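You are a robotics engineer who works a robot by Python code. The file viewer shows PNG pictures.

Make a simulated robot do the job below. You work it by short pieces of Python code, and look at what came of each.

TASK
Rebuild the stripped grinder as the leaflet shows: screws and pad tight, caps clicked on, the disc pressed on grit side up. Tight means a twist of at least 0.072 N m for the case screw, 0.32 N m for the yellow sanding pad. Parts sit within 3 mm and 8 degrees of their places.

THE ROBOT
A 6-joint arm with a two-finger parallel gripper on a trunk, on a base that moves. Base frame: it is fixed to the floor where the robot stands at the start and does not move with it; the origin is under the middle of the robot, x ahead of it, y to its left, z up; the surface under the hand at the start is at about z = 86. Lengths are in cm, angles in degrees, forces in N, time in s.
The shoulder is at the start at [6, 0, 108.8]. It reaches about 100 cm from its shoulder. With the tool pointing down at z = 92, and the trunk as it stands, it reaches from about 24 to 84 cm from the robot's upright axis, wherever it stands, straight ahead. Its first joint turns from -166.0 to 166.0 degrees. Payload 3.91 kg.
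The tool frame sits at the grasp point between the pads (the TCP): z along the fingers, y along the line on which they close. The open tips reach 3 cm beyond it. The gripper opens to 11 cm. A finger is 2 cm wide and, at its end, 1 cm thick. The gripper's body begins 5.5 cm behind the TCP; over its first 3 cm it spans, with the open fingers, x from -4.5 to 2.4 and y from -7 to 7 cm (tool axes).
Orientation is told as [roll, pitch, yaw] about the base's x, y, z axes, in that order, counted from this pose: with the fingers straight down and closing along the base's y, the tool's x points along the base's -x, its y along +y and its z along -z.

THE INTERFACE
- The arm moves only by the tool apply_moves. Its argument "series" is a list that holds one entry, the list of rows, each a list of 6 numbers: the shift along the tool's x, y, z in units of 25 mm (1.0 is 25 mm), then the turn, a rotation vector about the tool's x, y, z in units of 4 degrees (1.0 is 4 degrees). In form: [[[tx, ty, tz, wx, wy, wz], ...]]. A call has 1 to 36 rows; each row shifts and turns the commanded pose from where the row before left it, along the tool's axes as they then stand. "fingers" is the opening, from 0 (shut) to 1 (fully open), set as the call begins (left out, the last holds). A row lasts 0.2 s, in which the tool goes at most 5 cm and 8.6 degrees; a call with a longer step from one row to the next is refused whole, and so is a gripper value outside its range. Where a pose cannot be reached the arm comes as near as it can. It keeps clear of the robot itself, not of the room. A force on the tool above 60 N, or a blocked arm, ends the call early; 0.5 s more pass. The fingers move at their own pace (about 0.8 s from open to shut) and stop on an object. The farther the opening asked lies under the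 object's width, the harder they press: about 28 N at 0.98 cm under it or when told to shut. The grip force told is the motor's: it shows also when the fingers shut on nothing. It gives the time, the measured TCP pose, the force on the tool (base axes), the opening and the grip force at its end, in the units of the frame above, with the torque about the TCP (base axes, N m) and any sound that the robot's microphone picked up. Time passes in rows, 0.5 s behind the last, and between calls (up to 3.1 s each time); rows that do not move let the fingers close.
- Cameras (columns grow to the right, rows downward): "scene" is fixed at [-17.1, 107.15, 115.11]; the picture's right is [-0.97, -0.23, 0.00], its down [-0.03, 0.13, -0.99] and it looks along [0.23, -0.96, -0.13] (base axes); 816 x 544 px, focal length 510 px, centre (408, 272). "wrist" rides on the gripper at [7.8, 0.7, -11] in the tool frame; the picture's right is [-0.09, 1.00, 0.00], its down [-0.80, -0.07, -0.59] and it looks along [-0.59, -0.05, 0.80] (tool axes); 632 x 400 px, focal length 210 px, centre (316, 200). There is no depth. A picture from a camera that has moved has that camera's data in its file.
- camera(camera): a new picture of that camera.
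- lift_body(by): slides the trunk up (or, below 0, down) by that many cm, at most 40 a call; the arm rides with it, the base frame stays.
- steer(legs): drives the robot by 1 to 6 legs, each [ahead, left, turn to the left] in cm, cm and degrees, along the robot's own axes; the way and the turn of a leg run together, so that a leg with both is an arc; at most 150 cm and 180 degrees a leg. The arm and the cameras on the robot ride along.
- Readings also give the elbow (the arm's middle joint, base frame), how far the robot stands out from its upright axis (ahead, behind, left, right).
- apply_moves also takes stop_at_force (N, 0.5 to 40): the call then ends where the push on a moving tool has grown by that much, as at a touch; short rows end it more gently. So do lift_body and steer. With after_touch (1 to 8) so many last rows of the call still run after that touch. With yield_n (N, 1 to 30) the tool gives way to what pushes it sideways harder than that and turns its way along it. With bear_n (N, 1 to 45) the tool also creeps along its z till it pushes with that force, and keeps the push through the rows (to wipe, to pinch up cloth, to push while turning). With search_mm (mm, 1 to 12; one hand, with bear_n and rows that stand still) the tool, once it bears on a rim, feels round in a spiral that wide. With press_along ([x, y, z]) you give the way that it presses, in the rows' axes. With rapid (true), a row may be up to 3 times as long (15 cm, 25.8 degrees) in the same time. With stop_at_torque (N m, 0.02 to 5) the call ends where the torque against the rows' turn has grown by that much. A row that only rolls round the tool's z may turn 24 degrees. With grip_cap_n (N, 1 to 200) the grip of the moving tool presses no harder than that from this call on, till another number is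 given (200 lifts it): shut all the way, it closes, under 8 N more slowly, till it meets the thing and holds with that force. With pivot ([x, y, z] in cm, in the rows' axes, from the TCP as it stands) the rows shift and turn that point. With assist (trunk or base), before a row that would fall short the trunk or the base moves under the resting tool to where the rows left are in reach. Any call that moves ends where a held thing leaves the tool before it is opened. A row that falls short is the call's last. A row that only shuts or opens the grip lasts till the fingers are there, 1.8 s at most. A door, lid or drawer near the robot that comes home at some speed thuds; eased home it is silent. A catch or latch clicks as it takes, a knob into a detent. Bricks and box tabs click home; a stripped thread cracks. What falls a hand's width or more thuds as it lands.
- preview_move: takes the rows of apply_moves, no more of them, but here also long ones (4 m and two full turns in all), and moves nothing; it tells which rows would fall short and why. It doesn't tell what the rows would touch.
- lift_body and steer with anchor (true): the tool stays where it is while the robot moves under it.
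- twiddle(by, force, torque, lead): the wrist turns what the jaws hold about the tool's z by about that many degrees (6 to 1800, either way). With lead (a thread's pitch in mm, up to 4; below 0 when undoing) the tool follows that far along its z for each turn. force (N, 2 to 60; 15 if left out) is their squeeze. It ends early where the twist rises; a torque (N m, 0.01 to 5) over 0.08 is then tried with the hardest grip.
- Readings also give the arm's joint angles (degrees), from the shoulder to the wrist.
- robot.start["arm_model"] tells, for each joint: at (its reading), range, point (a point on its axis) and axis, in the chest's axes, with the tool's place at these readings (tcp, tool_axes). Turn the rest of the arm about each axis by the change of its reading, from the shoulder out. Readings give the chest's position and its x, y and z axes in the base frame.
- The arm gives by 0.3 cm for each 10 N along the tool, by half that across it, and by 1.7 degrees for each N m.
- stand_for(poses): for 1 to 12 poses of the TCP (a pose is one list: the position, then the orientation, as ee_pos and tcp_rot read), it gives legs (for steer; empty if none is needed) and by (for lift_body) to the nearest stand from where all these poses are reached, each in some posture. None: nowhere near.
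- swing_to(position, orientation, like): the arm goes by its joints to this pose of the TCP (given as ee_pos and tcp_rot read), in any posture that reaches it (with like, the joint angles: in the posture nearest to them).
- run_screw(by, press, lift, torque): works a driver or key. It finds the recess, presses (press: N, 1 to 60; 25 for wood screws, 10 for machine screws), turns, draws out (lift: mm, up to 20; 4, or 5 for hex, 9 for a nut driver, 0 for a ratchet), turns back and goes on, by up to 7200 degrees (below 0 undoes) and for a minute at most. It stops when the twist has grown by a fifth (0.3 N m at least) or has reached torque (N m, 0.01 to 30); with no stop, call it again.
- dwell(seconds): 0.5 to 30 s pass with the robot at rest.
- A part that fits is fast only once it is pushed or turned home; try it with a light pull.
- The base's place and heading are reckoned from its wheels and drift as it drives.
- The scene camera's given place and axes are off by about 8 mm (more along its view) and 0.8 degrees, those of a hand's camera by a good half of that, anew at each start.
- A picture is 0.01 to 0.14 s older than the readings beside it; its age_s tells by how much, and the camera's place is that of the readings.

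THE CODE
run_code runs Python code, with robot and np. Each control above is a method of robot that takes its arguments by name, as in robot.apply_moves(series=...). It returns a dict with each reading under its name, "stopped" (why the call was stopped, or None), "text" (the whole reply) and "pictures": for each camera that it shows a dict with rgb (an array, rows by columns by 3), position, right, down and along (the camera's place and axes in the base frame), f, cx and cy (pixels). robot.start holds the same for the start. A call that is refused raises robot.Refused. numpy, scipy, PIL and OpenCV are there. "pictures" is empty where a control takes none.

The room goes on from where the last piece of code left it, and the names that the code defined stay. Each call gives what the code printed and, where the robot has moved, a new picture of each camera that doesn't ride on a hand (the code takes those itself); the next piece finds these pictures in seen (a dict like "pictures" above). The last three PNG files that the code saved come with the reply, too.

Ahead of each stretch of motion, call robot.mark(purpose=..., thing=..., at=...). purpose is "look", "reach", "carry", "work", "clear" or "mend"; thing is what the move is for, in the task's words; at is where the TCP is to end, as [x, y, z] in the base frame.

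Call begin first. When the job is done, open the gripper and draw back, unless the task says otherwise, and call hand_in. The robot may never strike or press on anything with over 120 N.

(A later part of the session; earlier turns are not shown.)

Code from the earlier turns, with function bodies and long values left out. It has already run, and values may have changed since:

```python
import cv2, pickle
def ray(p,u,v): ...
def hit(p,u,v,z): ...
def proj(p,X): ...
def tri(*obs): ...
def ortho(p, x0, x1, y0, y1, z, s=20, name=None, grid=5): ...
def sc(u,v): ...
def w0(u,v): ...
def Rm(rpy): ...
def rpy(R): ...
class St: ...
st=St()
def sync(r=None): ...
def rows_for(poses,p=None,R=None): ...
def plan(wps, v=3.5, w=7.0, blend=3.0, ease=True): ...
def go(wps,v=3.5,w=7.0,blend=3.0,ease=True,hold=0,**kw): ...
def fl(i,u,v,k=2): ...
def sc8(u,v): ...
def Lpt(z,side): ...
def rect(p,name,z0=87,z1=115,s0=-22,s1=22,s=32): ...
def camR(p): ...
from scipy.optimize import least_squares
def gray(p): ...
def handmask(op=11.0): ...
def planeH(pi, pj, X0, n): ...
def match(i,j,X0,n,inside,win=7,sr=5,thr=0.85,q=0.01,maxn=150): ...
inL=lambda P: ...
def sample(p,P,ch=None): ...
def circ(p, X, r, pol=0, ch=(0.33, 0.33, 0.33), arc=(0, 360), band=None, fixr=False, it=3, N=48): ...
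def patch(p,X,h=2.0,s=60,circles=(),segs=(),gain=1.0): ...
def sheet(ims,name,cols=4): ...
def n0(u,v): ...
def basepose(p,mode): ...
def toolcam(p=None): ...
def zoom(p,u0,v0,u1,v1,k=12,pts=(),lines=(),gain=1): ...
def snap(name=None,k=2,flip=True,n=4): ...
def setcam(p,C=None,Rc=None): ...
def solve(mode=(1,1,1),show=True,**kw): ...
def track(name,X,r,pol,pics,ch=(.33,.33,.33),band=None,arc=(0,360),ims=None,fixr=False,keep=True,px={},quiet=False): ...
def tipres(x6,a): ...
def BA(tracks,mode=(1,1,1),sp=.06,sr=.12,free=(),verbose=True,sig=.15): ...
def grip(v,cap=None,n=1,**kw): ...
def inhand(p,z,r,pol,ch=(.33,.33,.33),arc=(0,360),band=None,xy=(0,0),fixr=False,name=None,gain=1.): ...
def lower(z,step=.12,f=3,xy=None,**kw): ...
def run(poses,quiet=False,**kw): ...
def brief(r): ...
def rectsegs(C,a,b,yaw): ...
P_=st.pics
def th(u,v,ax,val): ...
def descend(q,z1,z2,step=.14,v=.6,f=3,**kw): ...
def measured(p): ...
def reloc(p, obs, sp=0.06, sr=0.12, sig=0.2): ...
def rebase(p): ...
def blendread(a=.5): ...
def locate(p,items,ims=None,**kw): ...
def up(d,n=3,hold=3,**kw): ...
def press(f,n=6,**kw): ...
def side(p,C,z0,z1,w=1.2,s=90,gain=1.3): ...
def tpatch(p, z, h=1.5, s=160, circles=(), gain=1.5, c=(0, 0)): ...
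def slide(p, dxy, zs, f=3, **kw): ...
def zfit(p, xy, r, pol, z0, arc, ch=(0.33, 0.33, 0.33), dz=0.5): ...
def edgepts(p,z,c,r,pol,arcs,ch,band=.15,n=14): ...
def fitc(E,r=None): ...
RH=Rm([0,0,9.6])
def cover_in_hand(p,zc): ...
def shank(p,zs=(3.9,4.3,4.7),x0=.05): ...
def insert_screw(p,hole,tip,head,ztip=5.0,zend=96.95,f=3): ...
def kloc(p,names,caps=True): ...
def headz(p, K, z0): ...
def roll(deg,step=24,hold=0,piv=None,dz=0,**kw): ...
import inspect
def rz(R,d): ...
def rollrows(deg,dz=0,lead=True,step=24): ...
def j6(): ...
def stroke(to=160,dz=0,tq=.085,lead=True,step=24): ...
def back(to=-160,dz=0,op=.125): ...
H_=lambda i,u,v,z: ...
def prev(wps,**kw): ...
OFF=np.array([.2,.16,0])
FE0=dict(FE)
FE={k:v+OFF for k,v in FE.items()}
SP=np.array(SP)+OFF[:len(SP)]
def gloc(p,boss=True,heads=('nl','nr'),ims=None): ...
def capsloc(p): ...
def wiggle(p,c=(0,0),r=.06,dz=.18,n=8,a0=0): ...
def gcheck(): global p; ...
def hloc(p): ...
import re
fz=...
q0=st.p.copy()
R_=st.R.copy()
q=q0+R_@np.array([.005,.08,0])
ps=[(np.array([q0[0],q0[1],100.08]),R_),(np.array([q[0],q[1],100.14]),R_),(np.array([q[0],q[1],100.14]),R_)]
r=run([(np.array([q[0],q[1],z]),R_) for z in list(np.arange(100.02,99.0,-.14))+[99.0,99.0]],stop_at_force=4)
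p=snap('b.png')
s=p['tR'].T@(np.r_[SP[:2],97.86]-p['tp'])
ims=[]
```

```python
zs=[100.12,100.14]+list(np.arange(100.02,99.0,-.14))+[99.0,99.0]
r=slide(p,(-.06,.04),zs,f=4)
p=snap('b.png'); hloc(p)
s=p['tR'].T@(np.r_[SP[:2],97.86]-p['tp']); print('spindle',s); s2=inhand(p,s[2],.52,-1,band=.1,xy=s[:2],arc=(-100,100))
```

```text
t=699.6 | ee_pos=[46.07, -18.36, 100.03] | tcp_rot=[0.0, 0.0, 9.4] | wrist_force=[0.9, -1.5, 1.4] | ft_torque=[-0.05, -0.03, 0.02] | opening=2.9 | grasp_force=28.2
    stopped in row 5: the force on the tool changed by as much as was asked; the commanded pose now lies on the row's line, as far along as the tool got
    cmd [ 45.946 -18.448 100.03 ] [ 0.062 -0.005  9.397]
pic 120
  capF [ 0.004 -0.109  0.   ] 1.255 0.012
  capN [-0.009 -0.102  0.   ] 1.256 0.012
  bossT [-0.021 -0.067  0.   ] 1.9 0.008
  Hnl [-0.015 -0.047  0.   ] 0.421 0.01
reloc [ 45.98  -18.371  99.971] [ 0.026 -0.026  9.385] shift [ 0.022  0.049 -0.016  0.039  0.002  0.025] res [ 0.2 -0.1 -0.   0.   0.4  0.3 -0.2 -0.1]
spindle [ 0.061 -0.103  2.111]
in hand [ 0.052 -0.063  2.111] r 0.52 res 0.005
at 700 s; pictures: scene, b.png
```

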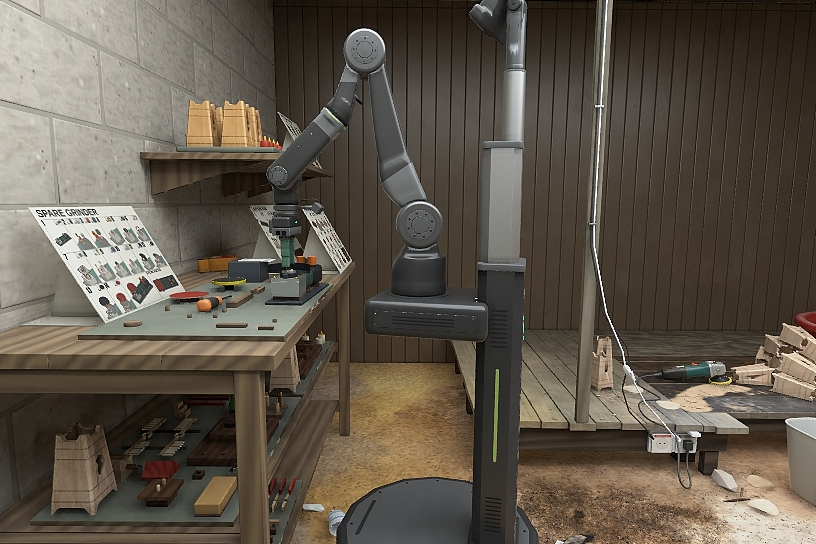

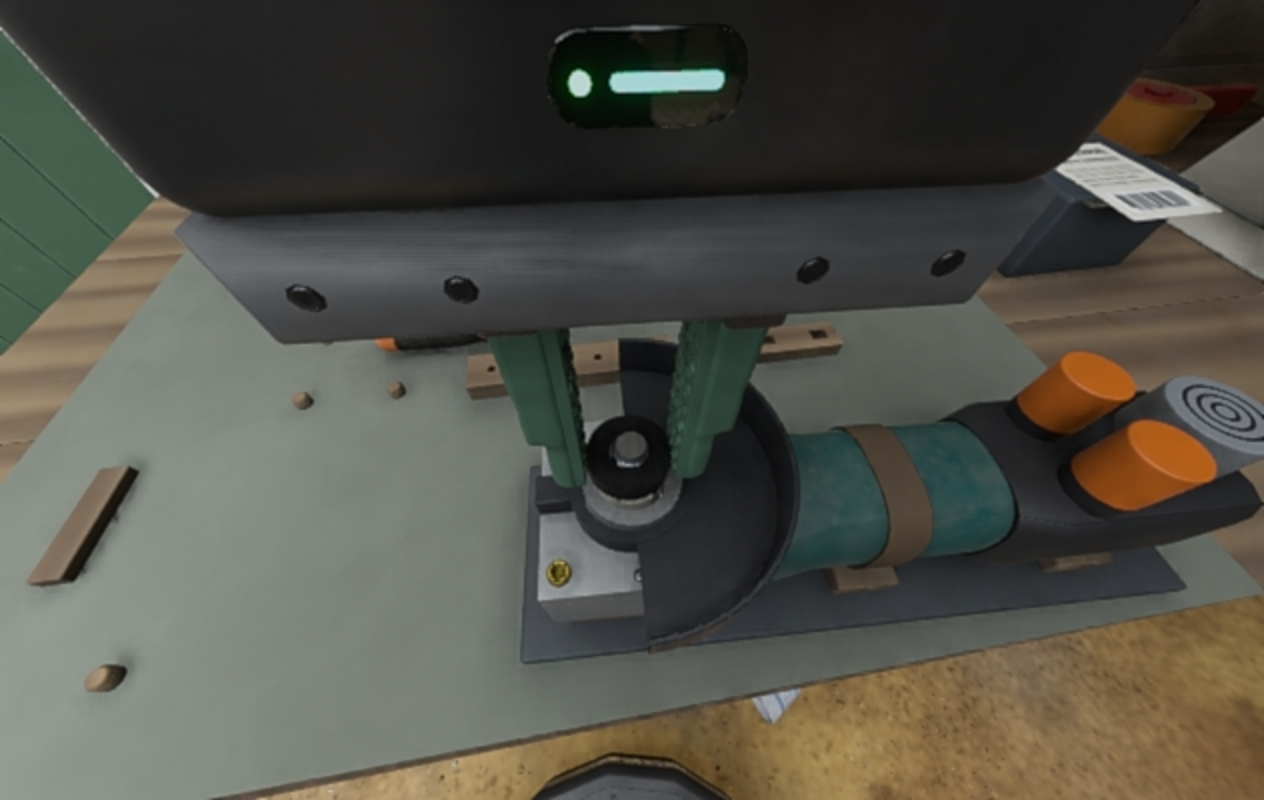

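```python
def fzmean(r): return float(re.search(r'mean force: \[(.*?)\]',r['text']).group(1).split(',')[2])
rebase(p); q0=st.p.copy(); R_=st.R.copy(); d=R_@np.array([.042,-.078,0])
ps=[(q0+d*a-[0,0,z],R_) for a,z in((.3,.06),(.6,.1),(.9,.12),(1.2,.13),(1.5,.14),(1.8,.15),(2.0,.17),(1.6,.2),(1.1,.24),(1.1,.24),(1.1,.24),(1.1,.24))]
r=run(ps); fz=fzmean(r)
if fz<2:
    q=st.p.copy()
    r=run([(np.array([q[0],q[1],z]),st.R) for z in list(np.arange(q[2]-.14,99.0,-.15))+[99.0,99.0]],stop_at_force=4)
p=snap('b.png'); hloc(p)
s=p['tR'].T@(np.r_[SP[:2],97.86]-p['tp']); print('spindle',s); s2=inhand(p,s[2],.52,-1,band=.1,xy=s[:2],arc=(-100,100))
```

```text
t=702.0 | ee_pos=[45.87, -18.48, 99.9] | tcp_rot=[0.1, 0.0, 9.4] | wrist_force=[0.5, 0.7, -1.0] | ft_torque=[0.03, -0.02, 0.02] | opening=2.9 | grasp_force=27.8
    mean force: [0.84, 0.66, -0.27]
    cmd [ 45.949 -18.463  99.731] [ 0.026 -0.026  9.385]
t=703.4 | ee_pos=[45.87, -18.54, 99.12] | tcp_rot=[0.0, 0.0, 9.4] | wrist_force=[1.2, -0.4, 3.3] | ft_torque=[0.01, -0.02, -0.02] | opening=2.9 | grasp_force=28.1
    cmd [ 45.949 -18.463  99.   ] [ 0.026 -0.026  9.385]
pic 121
  capF [-0.128  0.051  0.   ] 1.25 0.017
  capN [-0.115  0.057  0.   ] 1.247 0.013
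  bossT [-0.102 -0.036  0.   ] 1.9 0.006
  Hnl [-0.081 -0.031  0.   ] 0.411 0.009
reloc [ 45.941 -18.509  99.097] [-0.004 -0.039  9.415] shift [ 0.083  0.042  0.036 -0.005 -0.017  0.023] res [ 0.   0.1 -0.   0.1  0.3  0.3 -0.   0.1]
spindle [-0.     0.028  1.237]
in hand [0.033 0.064 1.237] r 0.525 res 0.006
at 703 s; pictures: scene, b.png
```

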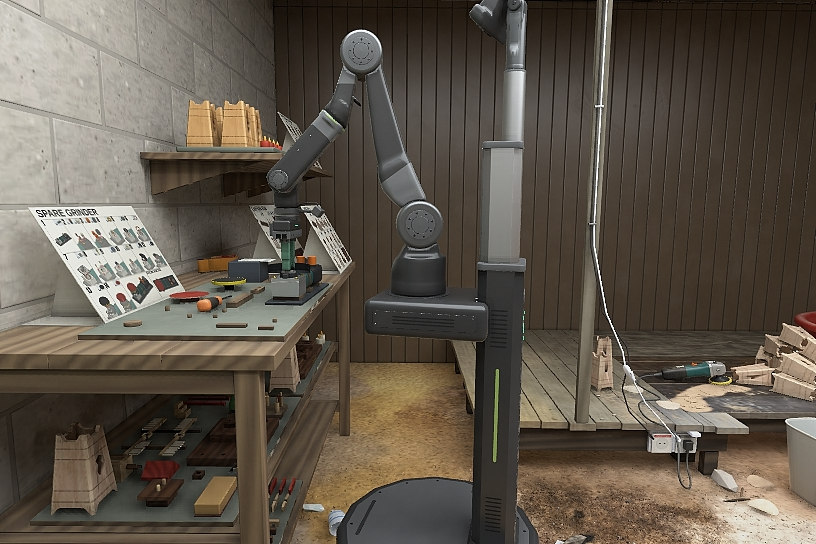

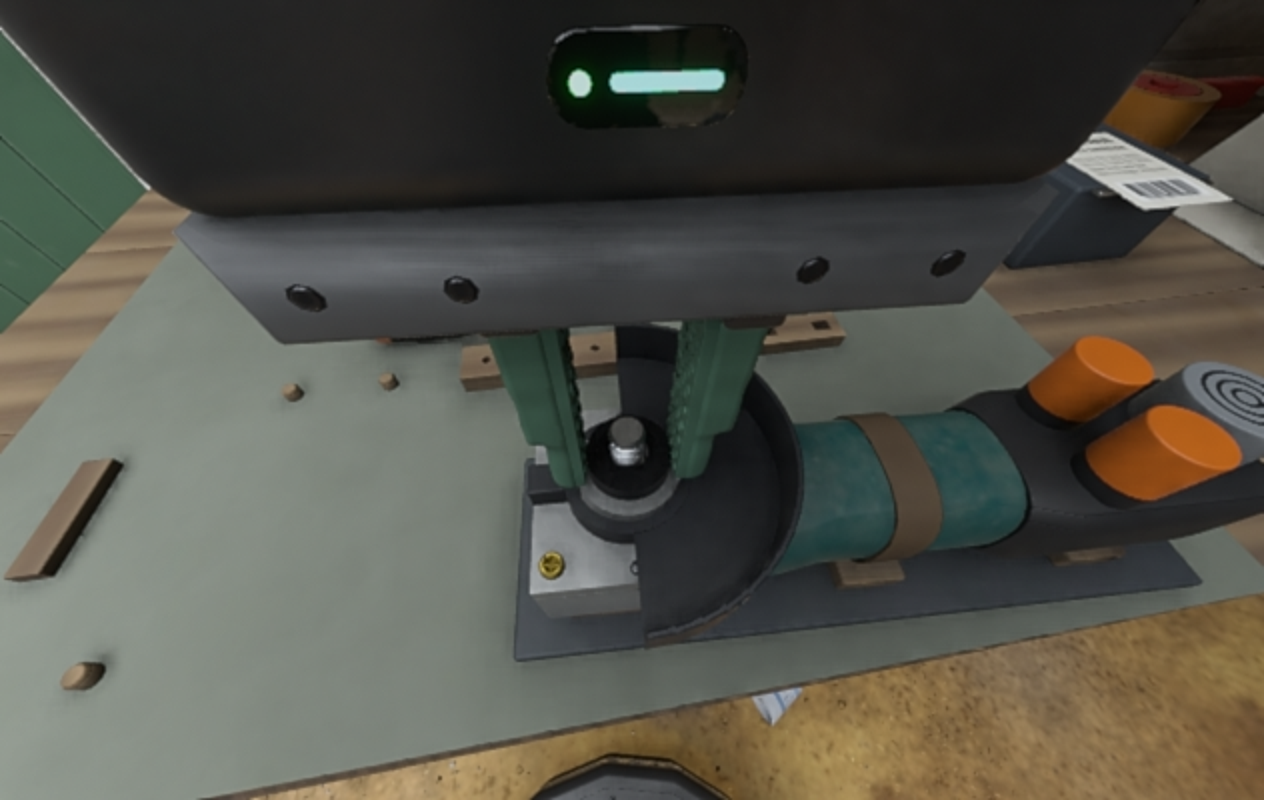

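```python
robot.mark(purpose='clear',thing='flange',at=[SP[0],SP[1],103])
r=grip(.37,n=1)
p=snap(); hloc(p)
PC=FE0['pad']
ims=[]
for i in(48,49,65,76,85,94,113):
    q_=P_[i]; C_=PC+(OFF if i>95 else 0); u,v=proj(q_,C_-[0,0,2]); print(i,np.round(q_['position'],1),round(u),round(v))
    im=side(q_,C_,85.5,92.5,w=6,s=40,gain=1.6); ims.append(im)
print(ims[0].shape)
sheet(ims[:6],'a.png',cols=3)
```

```text
t=704.2 | ee_pos=[45.86, -18.55, 98.91] | tcp_rot=[0.0, 0.0, 9.4] | wrist_force=[0.1, -0.3, -0.5] | ft_torque=[-0.02, 0.0, -0.03] | opening=4.08 | grasp_force=0.2
    mean force: [0.54, 0.22, 1.8]
pic 122
  capF [-0.049 -0.073  0.   ] 1.254 0.018
  capN [-0.046 -0.066  0.   ] 1.252 0.013
  bossT [-0.052 -0.077  0.   ] 1.9 0.006
  Hnl [-0.045 -0.054  0.   ] 0.413 0.006
reloc [ 45.903 -18.514  98.956] [-0.002 -0.018  9.406] shift [ 0.065  0.086  0.01   0.024 -0.008  0.026] res [ 0.2  0.1 -0.1 -0.   0.6  0.3 -0.2  0.1]
48 [ 37.5  10.6 104.9] 33 297
49 [ 37.3  10.6 101.2] 1 326
65 [ 51.6 -19.5 102.5] 199 265
76 [ 50.7 -16.1 104.5] 177 254
85 [ 50.  -12.6 104.4] 151 256
94 [ 38.3 -27.1 107.3] 119 242
113 [ 39.6 -24.7 108.7] 265 279
(280, 480, 3)
at 704 s; pictures: scene, a.png
```

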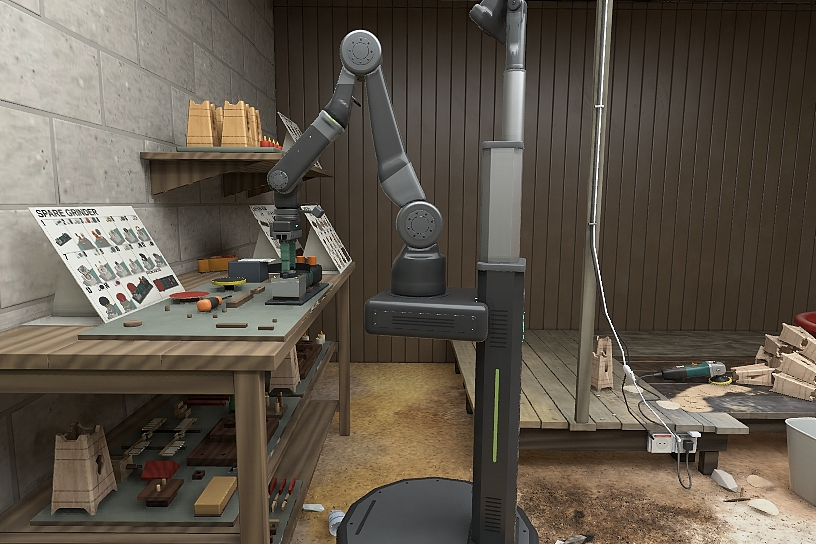

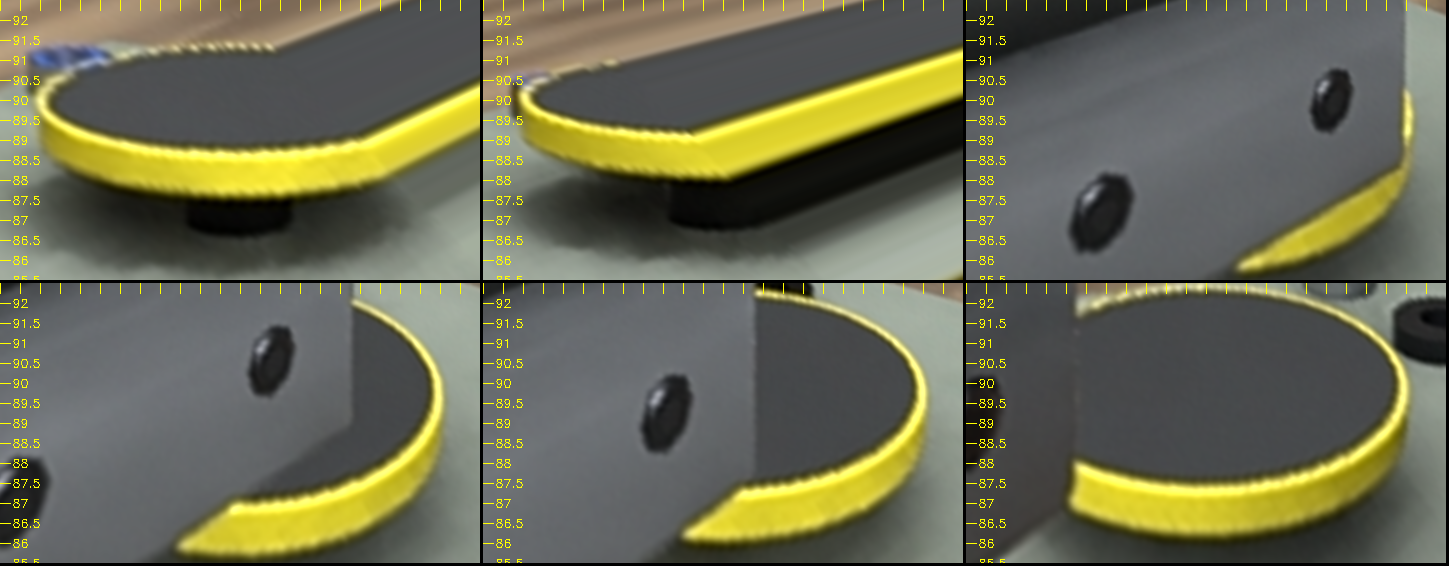

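```python
rebase(p); st.p[2]=98.9; q=st.p.copy()
PN=FE['pad'].copy()
ps=plan([([q[0],q[1],103.2],RH),([66,-28,99.5],RH),([PN[0],PN[1],97.5],RH),([PN[0],PN[1],94.3],RH)],v=3.5,blend=2)
k=next(i for i,(a,_) in enumerate(ps) if a[2]>101.2)+1
r=run(ps[:k],quiet=True)
robot.mark(purpose='reach',thing='yellow sanding pad',at=[PN[0],PN[1],91.65])
r=run(ps[k:],fingers=1.)
p=snap('b.png')
YE=(.5,.5,-1)
for z in(90.1,90.25):
    C,rr,res=circ(p,[PN[0],PN[1],z],4.8,1,YE,band=.4); print(z,C,rr,res)
    for i in(10,97,115):
        C2,r2,res=circ(P_[i],np.array([PN[0],PN[1],z])-(OFF if i<96 else 0),4.8,1,YE,band=.4); print('   ',i,C2,r2,res)
```

```text
t=707.9 | ee_pos=[71.92, -30.85, 94.39] | tcp_rot=[0.1, 0.1, 10.0] | wrist_force=[-0.4, 0.3, -0.8] | ft_torque=[0.02, 0.0, -0.06] | opening=10.96 | grasp_force=0.0
    cmd [ 71.945 -30.718  94.3  ] [0.  0.  9.6]
pic 123
90.1 [ 71.893 -30.691  90.1  ] 4.825956428424604 0.0029118117737985164
    10 [ 71.859 -30.932  90.1  ] 4.8200389361381655 0.010952014310199588
    97 [ 71.964 -30.627  90.1  ] 4.851294459084364 0.002488428797230169
    115 [ 71.982 -30.535  90.1  ] 4.84758790365349 0.005020949024916592
90.25 [ 71.818 -30.699  90.25 ] 4.7756378796268395 0.0018570579405751352
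    10 [ 71.754 -30.869  90.25 ] 4.7757225285554465 0.010228937433835511
    97 [ 72.009 -30.701  90.25 ] 4.798563253051606 0.0017213843936922778
    115 [ 71.979 -30.642  90.25 ] 4.790209942890533 0.0035140218638546323
at 708 s; pictures: scene, b.png
```

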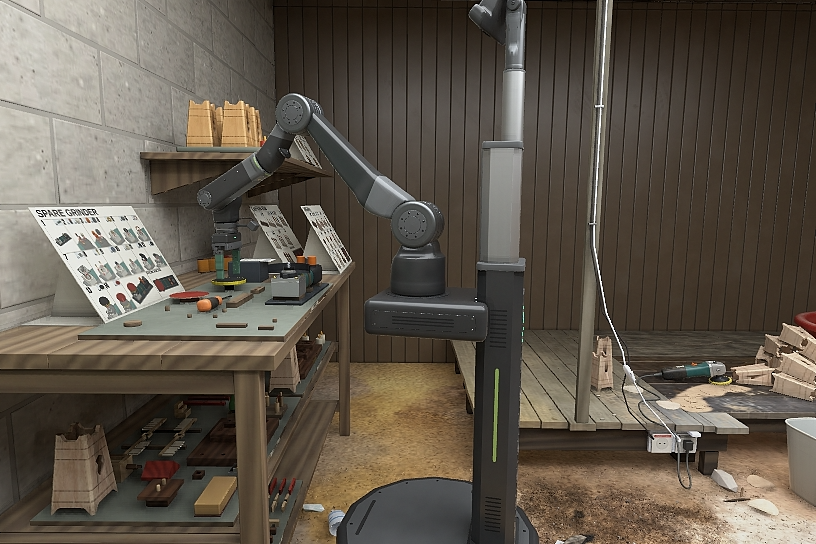

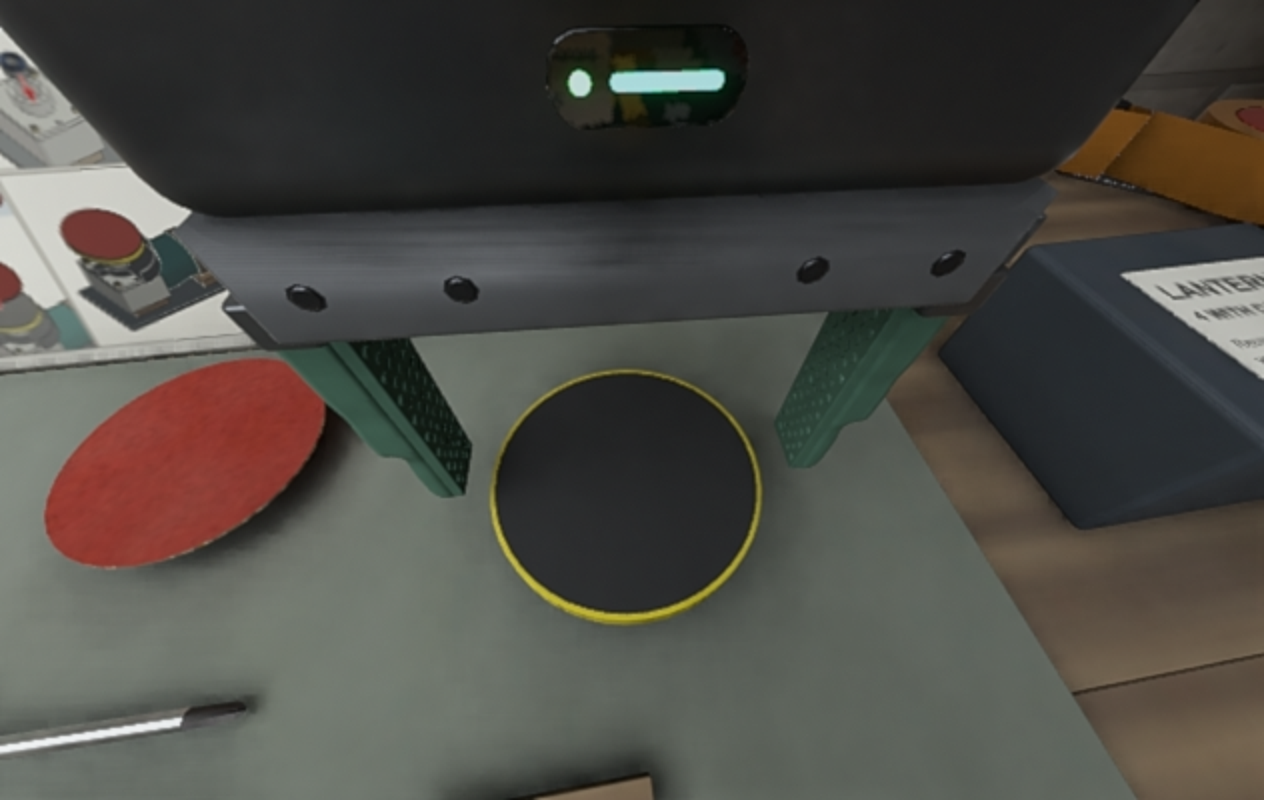

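```python
C,rr,res=circ(p,[71.855,-30.695,90.18],4.8,1,YE,band=.2); o=p['tR'].T@(C-p['tp']); print(o,rr)
r=slide(p,o[:2],[93.7,92.9,92.2,91.8,91.65,91.65],f=4)
r=grip(0)
robot.mark(purpose='carry',thing='yellow sanding pad',at=[SP[0],SP[1],101.3])
q=st.p.copy()
go([([q[0],q[1],97.5],RH),([62,-25,105],RH),([SP[0],SP[1],105],RH),([SP[0],SP[1],102.9],RH)],v=3.5,blend=3)
p=snap('b.png')
def cloc(p): return locate(p,[(n,1.24,-1,dict(ch=(.3,1,0))) for n in('capF','capN')])
for z in(1.4,1.5,1.6): b=inhand(p,z,4.8,1,YE,band=.25,arc=(60,300))
```

```text
[0.045 0.113 4.142] 4.799336449052154
t=709.5 | ee_pos=[71.91, -30.68, 91.63] | tcp_rot=[0.1, 0.1, 10.0] | wrist_force=[-0.3, -0.5, -0.5] | ft_torque=[0.02, -0.04, -0.03] | opening=10.96 | grasp_force=0.0
    cmd [ 71.861 -30.696  91.65 ] [0.042 0.096 9.787]
t=710.7 | ee_pos=[71.86, -30.64, 91.66] | tcp_rot=[-0.1, 0.4, 9.8] | wrist_force=[-0.9, 0.0, 0.0] | ft_torque=[0.02, 0.0, 0.03] | opening=9.84 | grasp_force=28.3
    mean force: [0.04, -0.05, 0.22]
t=713.9 | ee_pos=[45.9, -18.37, 102.87] | tcp_rot=[-0.2, 0.1, 9.5] | wrist_force=[-0.1, 0.0, -0.5] | ft_torque=[-0.01, 0.02, 0.01] | opening=9.84 | grasp_force=27.8
    cmd [ 45.938 -18.481 102.9  ] [0.  0.  9.6]
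pic 124
in hand [0.039 0.017 1.4  ] r 4.802 res 0.004
in hand [-0.023  0.012  1.5  ] r 4.843 res 0.004
in hand [-0.086  0.006  1.6  ] r 4.884 res 0.004
at 714 s; pictures: scene, b.png
```

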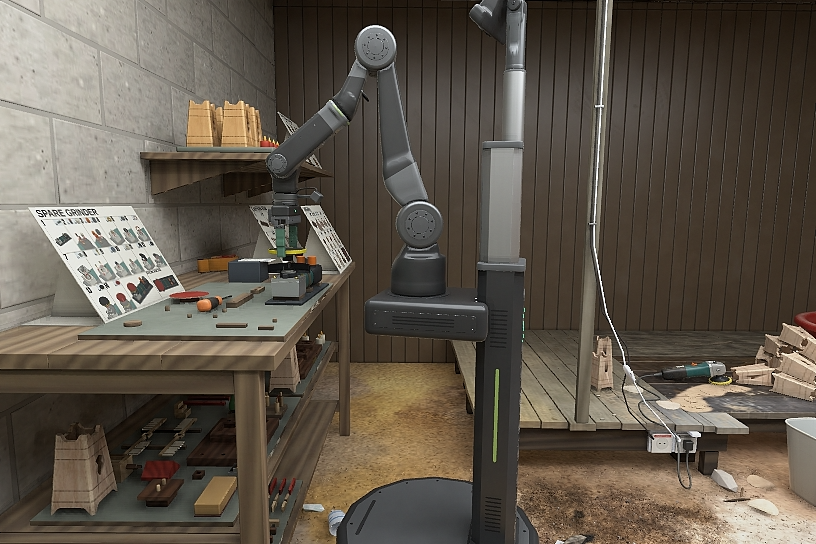

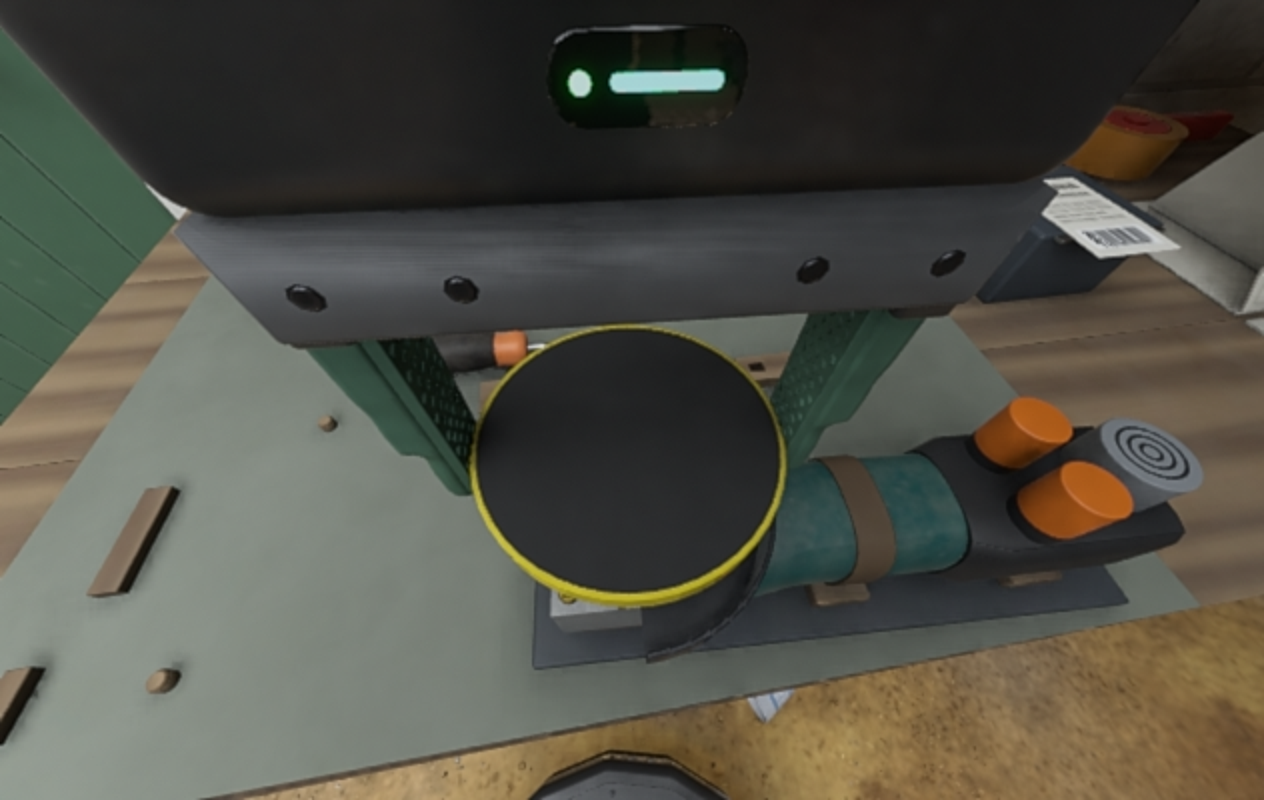

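```python
def disc3d(p,X,r,pol,ch,band=.25,arc=(0,360),N=120,fixr=True):
    # edge points on a near-horizontal circle -> centre and normal (world)
    X=np.array(X,float); th=np.radians(np.linspace(arc[0],arc[1],N,endpoint=False)); U=np.stack([np.cos(th),np.sin(th),0*th],1)
    rs=r+np.linspace(-band,band,81); prof=sample(p,X+U[:,None]*rs[None,:,None],ch); g=np.gradient(prof,axis=1)*pol
    j=g[:,1:-1].argmax(1)+1; w=g[np.arange(N),j]; w=np.clip(w/np.median(w),0,1)*((j>1)&(j<79))
    E=X+U*rs[j][:,None]; o=p['position']; D=E-o
    def f(a):
        n=np.array([a[3],a[4],1.]); n/=np.linalg.norm(n); t=((a[:3]-o)@n)/(D@n); return w*(np.linalg.norm(o+D*t[:,None]-a[:3],axis=1)-r)
    s=least_squares(f,[*X,0,0],loss='cauchy',f_scale=.015)
    return s.x[:3],np.degrees(s.x[3:]),float(np.median(np.abs(s.fun)))
cloc(p)
Cw,tl,res=disc3d(p,p['tp']+p['tR']@[.04,.017,1.4],4.8,1,YE); print('pad',Cw,tl,res,p['tR'].T@(Cw-p['tp']))
hub=Cw-3.0*np.array([np.radians(tl[0]),np.radians(tl[1]),1]); print('hub - spindle',hub-SP)
q_=P_[123]; print(disc3d(q_,[71.855,-30.695,90.18],4.8,1,YE))
```

```text
capF [-0.136 -0.065  0.   ] 1.235 0.01
  capN [-0.11  -0.057  0.   ] 1.244 0.012
reloc [ 46.036 -18.406 102.861] [-0.16  0.07  9.6 ] shift [ 0.08   0.052  0.001  0.017 -0.025  0.113] res [ 0.5  0.6 -0.1 -0.1]
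pad [ 45.989 -18.401 101.465] [ 0.323 -0.022] 0.0028555651302959693 [0.044 0.017 1.396]
hub - spindle [0.034 0.081 0.605]
(array([ 71.851, -30.69 ,  90.192]), array([0.194, 0.162]), 0.002530850028058751)
at 714 s; pictures: none, as the robot has not moved
```

```python
zs=[102.7,102.5]+list(np.arange(102.35,100.85,-.13))+[100.85,100.85]
r=slide(p,(.045,-.04),zs,f=4)
p=snap('b.png'); cloc(p)
def padpose(p,z=1.4):
    Cw,tl,res=disc3d(p,p['tp']+p['tR']@[.04,.017,z],4.8,1,YE,band=.3); print('pad',Cw,'tilt',tl,round(res,3),'tool',p['tR'].T@(Cw-p['tp']))
    hub=Cw-3.0*np.array([np.radians(tl[0]),np.radians(tl[1]),1]); print('hub - spindle top',hub-SP); return Cw,tl
padpose(p)
```

```text
t=715.6 | ee_pos=[46.01, -18.34, 102.44] | tcp_rot=[-0.2, 0.1, 9.5] | wrist_force=[-1.4, 0.0, -1.2] | ft_torque=[-0.03, 0.01, -0.03] | opening=9.84 | grasp_force=27.9
    stopped in row 6: the force on the tool changed by as much as was asked; the commanded pose now lies on the row's line, as far along as the tool got
    cmd [ 45.998 -18.453 102.44 ] [-0.16  0.07  9.6 ]
pic 125
  capF [ 0.008 -0.094  0.   ] 1.249 0.012
  capN [-0.002 -0.093  0.   ] 1.255 0.013
reloc [ 46.005 -18.365 102.372] [-0.168  0.091  9.561] shift [ 0.02   0.029 -0.021  0.037 -0.002  0.032] res [0.1 0.  0.1 0. ]
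pad [ 45.957 -18.361 100.978] tilt [ 0.341 -0.01 ] 0.003 tool [0.045 0.016 1.394]
hub - spindle top [0.002 0.121 0.119]
at 716 s; pictures: scene, b.png
```

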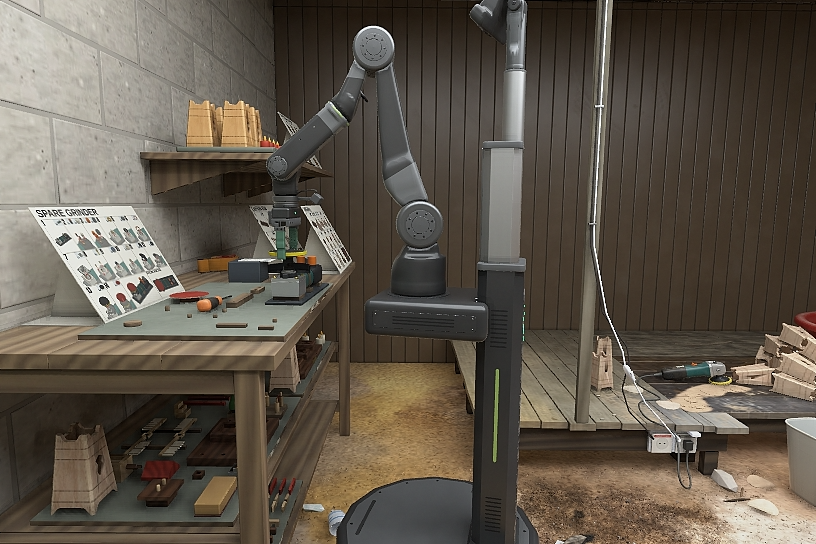

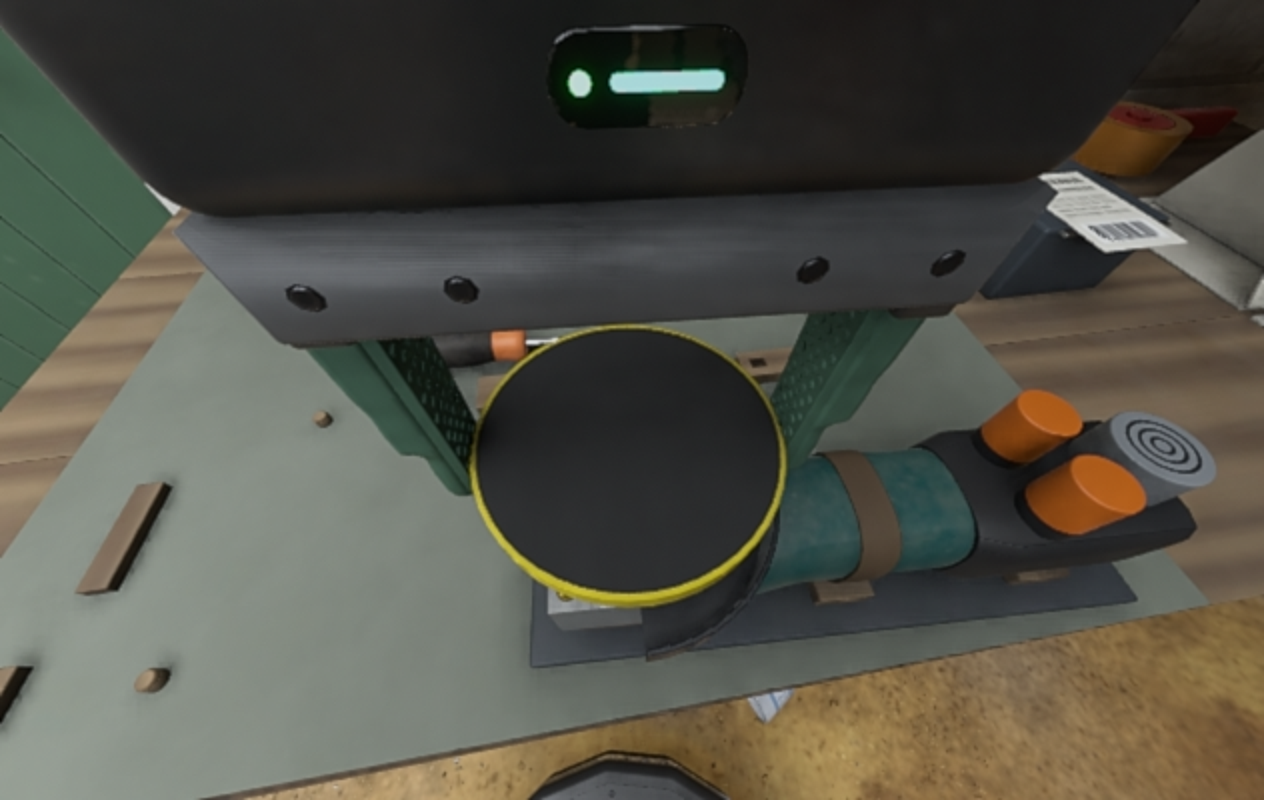

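```python
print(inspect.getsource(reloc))
def match(ref,p,X,h=1.2,s=40):
    a=cv2.cvtColor(patch_raw(ref,X,h,s),cv2.COLOR_RGB2GRAY); b=cv2.cvtColor(patch_raw(p,X,h,s),cv2.COLOR_RGB2GRAY)
    W=np.eye(2,3,dtype=np.float32); cc,W=cv2.findTransformECC(a,b,W,cv2.MOTION_TRANSLATION,(3,100,1e-6),None,5)
    return np.array([-W[1,2]/s,-W[0,2]/s,0]),cc
def patch_raw(p,X,h,s):
    n=int(2*h*s); g=h-(np.arange(n)+.5)/s
    P=np.stack([np.repeat((X[0]+g)[:,None],n,1),np.repeat((X[1]+g)[None],n,0),np.full((n,n),X[2])],-1)
    return sample(p,P).astype(np.float32)
ref=P_[116]
REF=[(hit(*fl(116,147,679),87.9),1.3),(hit(*fl(116,320,416),87.9),1.3),(hit(*fl(116,85,588),87.8),1.2),(hit(*fl(116,150,487),87.8),1.2),(hit(*fl(116,533,663),88.),1.2),(hit(*fl(116,650,654),96.),.9),(FE['capF'],1.7),(FE['capN'],1.7),(FE['ventT'],1.8),(hit(*fl(116,1145,595),88.),1.3)]
def rloc(p,ref=ref,REF=REF,skip=()):
    for it in range(2):
        obs=[]
        for k,(X,h) in enumerate(REF):
            if k in skip: continue
            u,v=proj(p,X)
            if not(12<u<620 and 12<v<390): continue
            try: d,cc=match(ref,p,X,h)
            except cv2.error: continue
            if it==0: print(' ',k,np.round(d[:2],3),round(cc,3),end=';')
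            if cc>.9 and np.abs(d).max()<.5: obs.append((X,*proj(p,X+d)))
        if it==0: print()
        reloc(p,obs)
rloc(p); padpose(p)
q_=P_[124]; rloc(q_); padpose(q_)
```

```text
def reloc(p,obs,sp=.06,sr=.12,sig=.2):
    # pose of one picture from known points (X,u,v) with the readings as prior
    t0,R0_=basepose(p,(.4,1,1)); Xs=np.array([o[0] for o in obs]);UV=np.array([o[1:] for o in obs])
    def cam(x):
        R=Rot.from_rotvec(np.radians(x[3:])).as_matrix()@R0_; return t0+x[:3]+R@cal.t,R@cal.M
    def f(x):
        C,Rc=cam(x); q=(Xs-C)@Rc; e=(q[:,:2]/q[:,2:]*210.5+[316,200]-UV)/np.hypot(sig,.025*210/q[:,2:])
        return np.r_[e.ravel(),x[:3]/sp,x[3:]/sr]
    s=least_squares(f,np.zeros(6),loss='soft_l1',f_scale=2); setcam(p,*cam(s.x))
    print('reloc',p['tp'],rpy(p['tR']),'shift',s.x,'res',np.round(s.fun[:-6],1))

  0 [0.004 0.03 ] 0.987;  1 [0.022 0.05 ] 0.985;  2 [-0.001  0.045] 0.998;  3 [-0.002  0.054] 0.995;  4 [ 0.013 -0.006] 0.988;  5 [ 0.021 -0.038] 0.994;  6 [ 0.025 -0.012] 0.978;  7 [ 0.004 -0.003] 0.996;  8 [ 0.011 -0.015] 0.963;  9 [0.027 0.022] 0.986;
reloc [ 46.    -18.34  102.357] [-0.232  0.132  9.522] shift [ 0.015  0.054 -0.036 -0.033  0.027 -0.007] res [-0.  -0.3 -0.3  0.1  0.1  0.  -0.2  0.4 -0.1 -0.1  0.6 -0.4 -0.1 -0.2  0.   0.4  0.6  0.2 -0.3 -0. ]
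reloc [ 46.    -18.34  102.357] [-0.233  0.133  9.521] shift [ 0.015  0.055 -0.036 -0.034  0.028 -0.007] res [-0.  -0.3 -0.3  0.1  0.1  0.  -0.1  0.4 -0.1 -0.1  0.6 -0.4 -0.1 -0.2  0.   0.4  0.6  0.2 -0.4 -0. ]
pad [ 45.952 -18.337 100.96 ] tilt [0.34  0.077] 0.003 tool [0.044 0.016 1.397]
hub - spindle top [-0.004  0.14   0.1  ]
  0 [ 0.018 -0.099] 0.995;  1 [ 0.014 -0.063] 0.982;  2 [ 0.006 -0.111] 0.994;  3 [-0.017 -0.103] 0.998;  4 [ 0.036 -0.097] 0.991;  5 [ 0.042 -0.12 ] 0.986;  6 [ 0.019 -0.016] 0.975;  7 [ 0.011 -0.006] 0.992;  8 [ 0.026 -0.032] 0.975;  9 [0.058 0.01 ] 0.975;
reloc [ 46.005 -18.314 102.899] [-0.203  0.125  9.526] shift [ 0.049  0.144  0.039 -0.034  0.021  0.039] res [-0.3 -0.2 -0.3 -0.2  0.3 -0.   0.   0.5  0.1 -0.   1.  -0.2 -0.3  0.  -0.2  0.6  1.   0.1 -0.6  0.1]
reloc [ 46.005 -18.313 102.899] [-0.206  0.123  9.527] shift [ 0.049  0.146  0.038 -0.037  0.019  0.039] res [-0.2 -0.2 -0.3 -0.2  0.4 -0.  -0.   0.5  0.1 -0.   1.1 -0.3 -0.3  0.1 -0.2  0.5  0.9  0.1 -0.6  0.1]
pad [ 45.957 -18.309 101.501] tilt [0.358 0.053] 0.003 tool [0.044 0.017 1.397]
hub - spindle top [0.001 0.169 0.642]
at 716 s; pictures: none, as the robot has not moved
```

```python
rebase(p); q0=st.p.copy(); R_=st.R.copy(); d=np.array([-.015,-.10,0])
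ps=[(q0+d*a-[0,0,z],R_) for a,z in((.5,-.02),(.8,.06),(1.1,.12),(1.4,.16),(1.7,.18),(1.4,.23),(1.1,.3),(1.1,.3),(1.1,.3),(1.1,.3))]
r=run(ps); fz=fzmean(r)
if fz<1.5:
    q=st.p.copy()
    r=run([(np.array([q[0],q[1],z]),st.R) for z in list(np.arange(q[2]-.12,100.85,-.13))+[100.85,100.85]],stop_at_force=4)
p=snap('b.png'); rloc(p); padpose(p)
```

```text
t=717.7 | ee_pos=[46.01, -18.55, 102.03] | tcp_rot=[-0.2, 0.0, 9.5] | wrist_force=[0.6, 1.1, -0.2] | ft_torque=[0.01, 0.0, 0.02] | opening=9.84 | grasp_force=27.9
    mean force: [-0.2, 0.35, -0.93]
    cmd [ 45.983 -18.45  102.057] [-0.233  0.133  9.521]
t=718.8 | ee_pos=[45.81, -18.48, 101.88] | tcp_rot=[-0.2, -0.1, 9.6] | wrist_force=[-2.2, -0.1, -2.3] | ft_torque=[0.02, -0.09, -0.02] | opening=9.84 | grasp_force=27.6
    stopped in row 3: the force on the tool changed by as much as was asked; the commanded pose now lies on the row's line, as far along as the tool got
    cmd [ 45.983 -18.45  101.88 ] [-0.233  0.133  9.521]
pic 126
  0 [-0.041 -0.03 ] 0.993;  1 [-0.068 -0.023] 0.991;  2 [-0.044 -0.04 ] 0.997;  3 [-0.049 -0.043] 0.999;  4 [-0.046 -0.02 ] 0.993;  5 [-0.057 -0.02 ] 0.976;  6 [-0.041  0.006] 0.992;  7 [-0.044  0.003] 0.996;  8 [-0.039  0.003] 0.984;  9 [-0.037 -0.001] 0.974;
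reloc [ 45.925 -18.45  101.912] [-0.2   -0.001  9.533] shift [ 0.061  0.013  0.011  0.002  0.01  -0.015] res [-0.  -0.1 -0.4  0.2  0.1 -0.2  0.1 -0.1  0.1  0.1  0.2  0.7 -0.1 -0.1  0.1  0.1  0.  -0.1 -0.1 -0.1]
reloc [ 45.923 -18.447 101.912] [-0.203 -0.008  9.533] shift [ 0.059  0.016  0.012  0.001  0.002 -0.015] res [-0.  -0.1 -0.5  0.2  0.1 -0.1  0.2 -0.1  0.   0.1  0.4  0.7 -0.1 -0.1  0.   0.1  0.  -0.1 -0.  -0.1]
pad [ 45.875 -18.443 100.495] tilt [ 0.422 -0.061] 0.004 tool [0.047 0.016 1.417]
hub - spindle top [-0.084  0.041 -0.364]
at 719 s; pictures: scene, b.png
```

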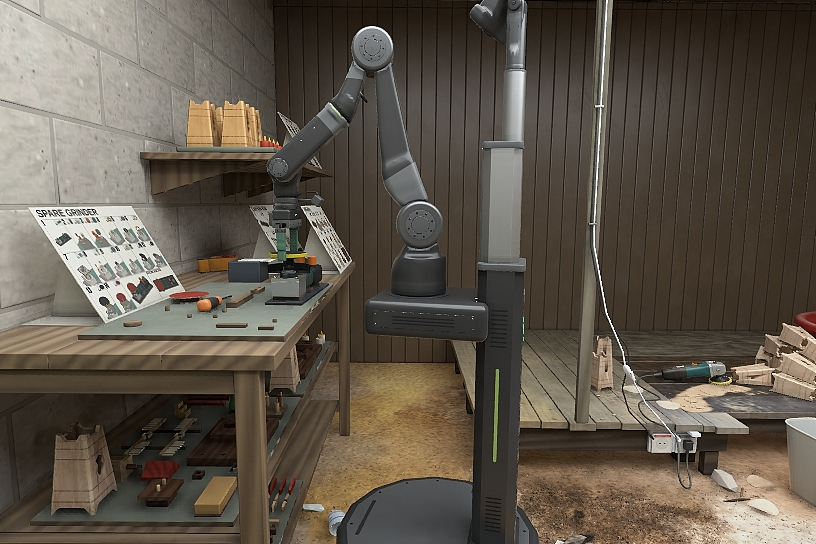

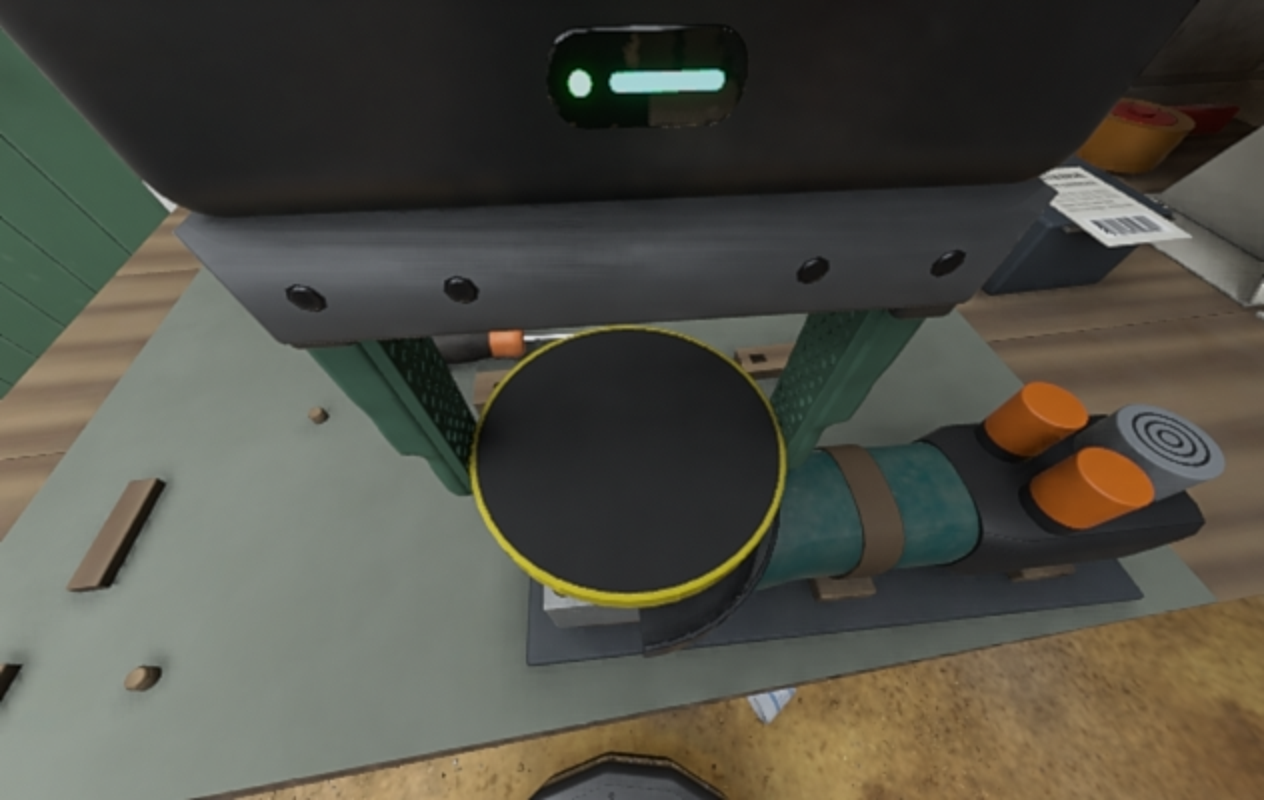

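```python
robot.mark(purpose='work',thing='yellow sanding pad',at=[SP[0],SP[1],101.0])
print(j6())
r=robot.apply_moves(series=[rollrows(160-j6(),0,False,16)],bear_n=3,stop_at_torque=.2); st.last=r; brief(r); sync()
p=snap('b.png'); padpose(p); print(j6())
```

```text
6.2
t=721.4 | ee_pos=[45.92, -18.55, 101.75] | tcp_rot=[-0.2, -0.2, -144.2] | wrist_force=[-2.6, -2.1, 3.5] | ft_torque=[0.34, 0.1, 0.03] | opening=9.84 | grasp_force=27.4
pic 127
pad [ 45.87  -18.54  100.343] tilt [-0.16  -0.142] 0.003 tool [0.04  0.014 1.415]
hub - spindle top [-0.059 -0.052 -0.517]
159.5
at 721 s; pictures: scene, b.png
```

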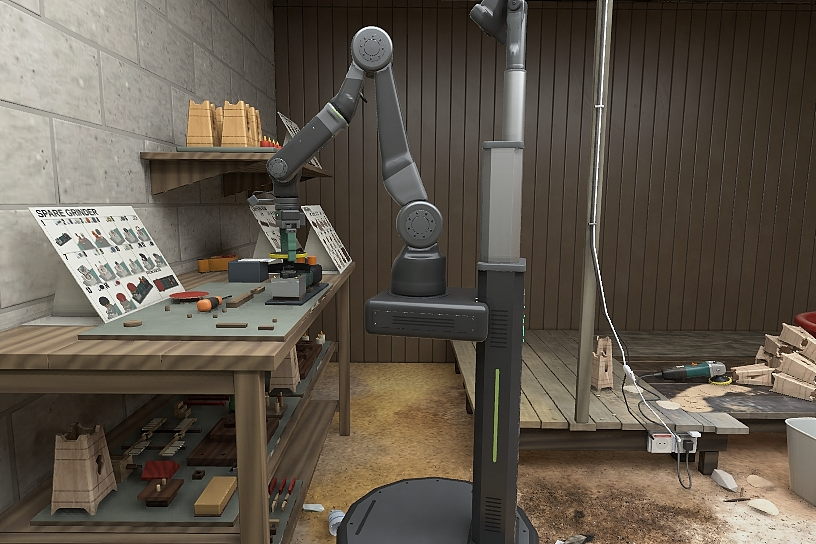

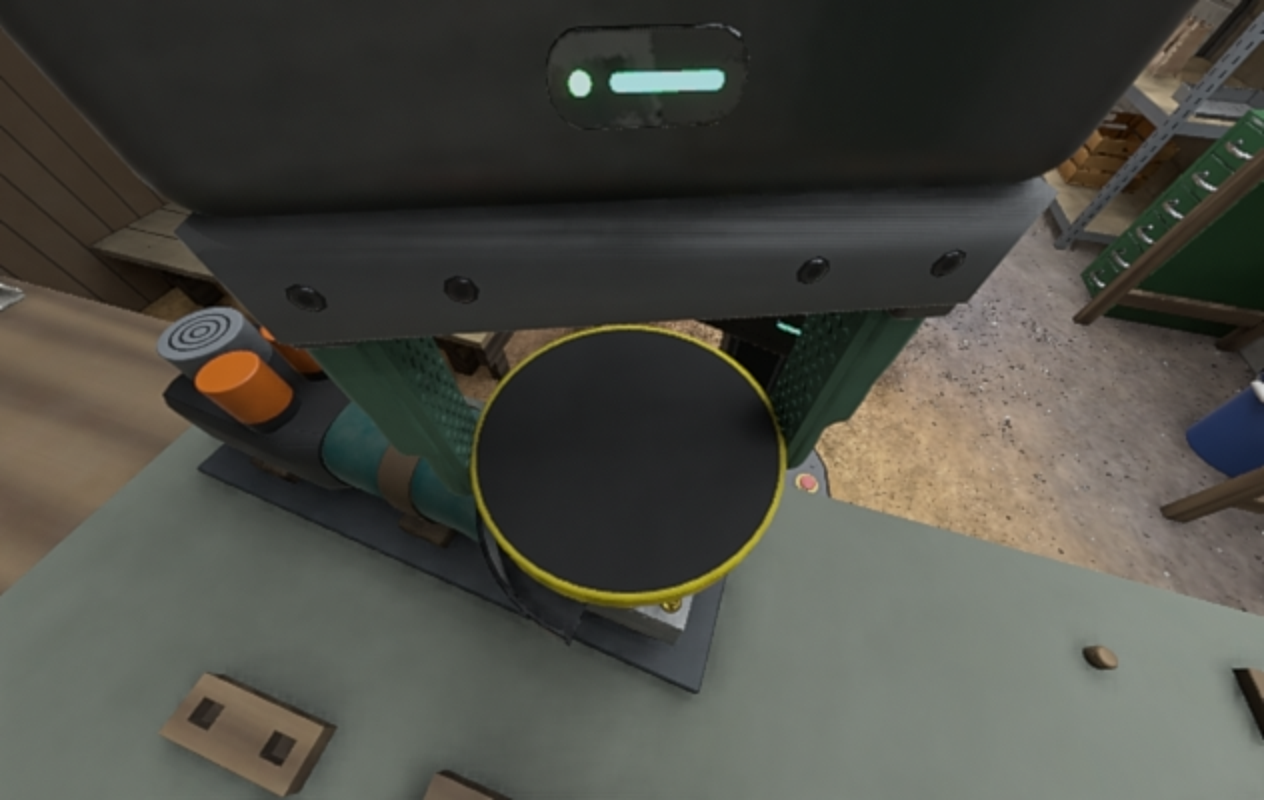

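```python
r=back(dz=-.1,op=1.)
sync(); p=snap(); padpose(p)
r=stroke(dz=.16,tq=.25); sync(); p=snap('b.png'); padpose(p); print(j6())
```

```text
t=726.2 | ee_pos=[45.93, -18.51, 101.8] | tcp_rot=[0.2, 0.1, 175.3] | wrist_force=[0.2, 0.4, -0.5] | ft_torque=[0.0, 0.01, -0.01] | opening=11.01 | grasp_force=0.0
pic 128
pad [ 45.916 -18.57  100.361] tilt [-0.209  0.094] 0.004 tool [0.02  0.049 1.473]
hub - spindle top [-0.011 -0.094 -0.499]
t=730.4 | ee_pos=[45.99, -18.43, 101.82] | tcp_rot=[0.3, 0.0, -144.3] | wrist_force=[0.6, 0.5, 0.0] | ft_torque=[0.01, -0.01, 0.09] | opening=9.87 | grasp_force=27.7
pic 129
pad [ 45.921 -18.485 100.395] tilt [-0.285 -0.223] 0.004 tool [-0.049  0.018  1.415]
hub - spindle top [-0.002  0.008 -0.464]
160.1
at 730 s; pictures: scene, b.png
```

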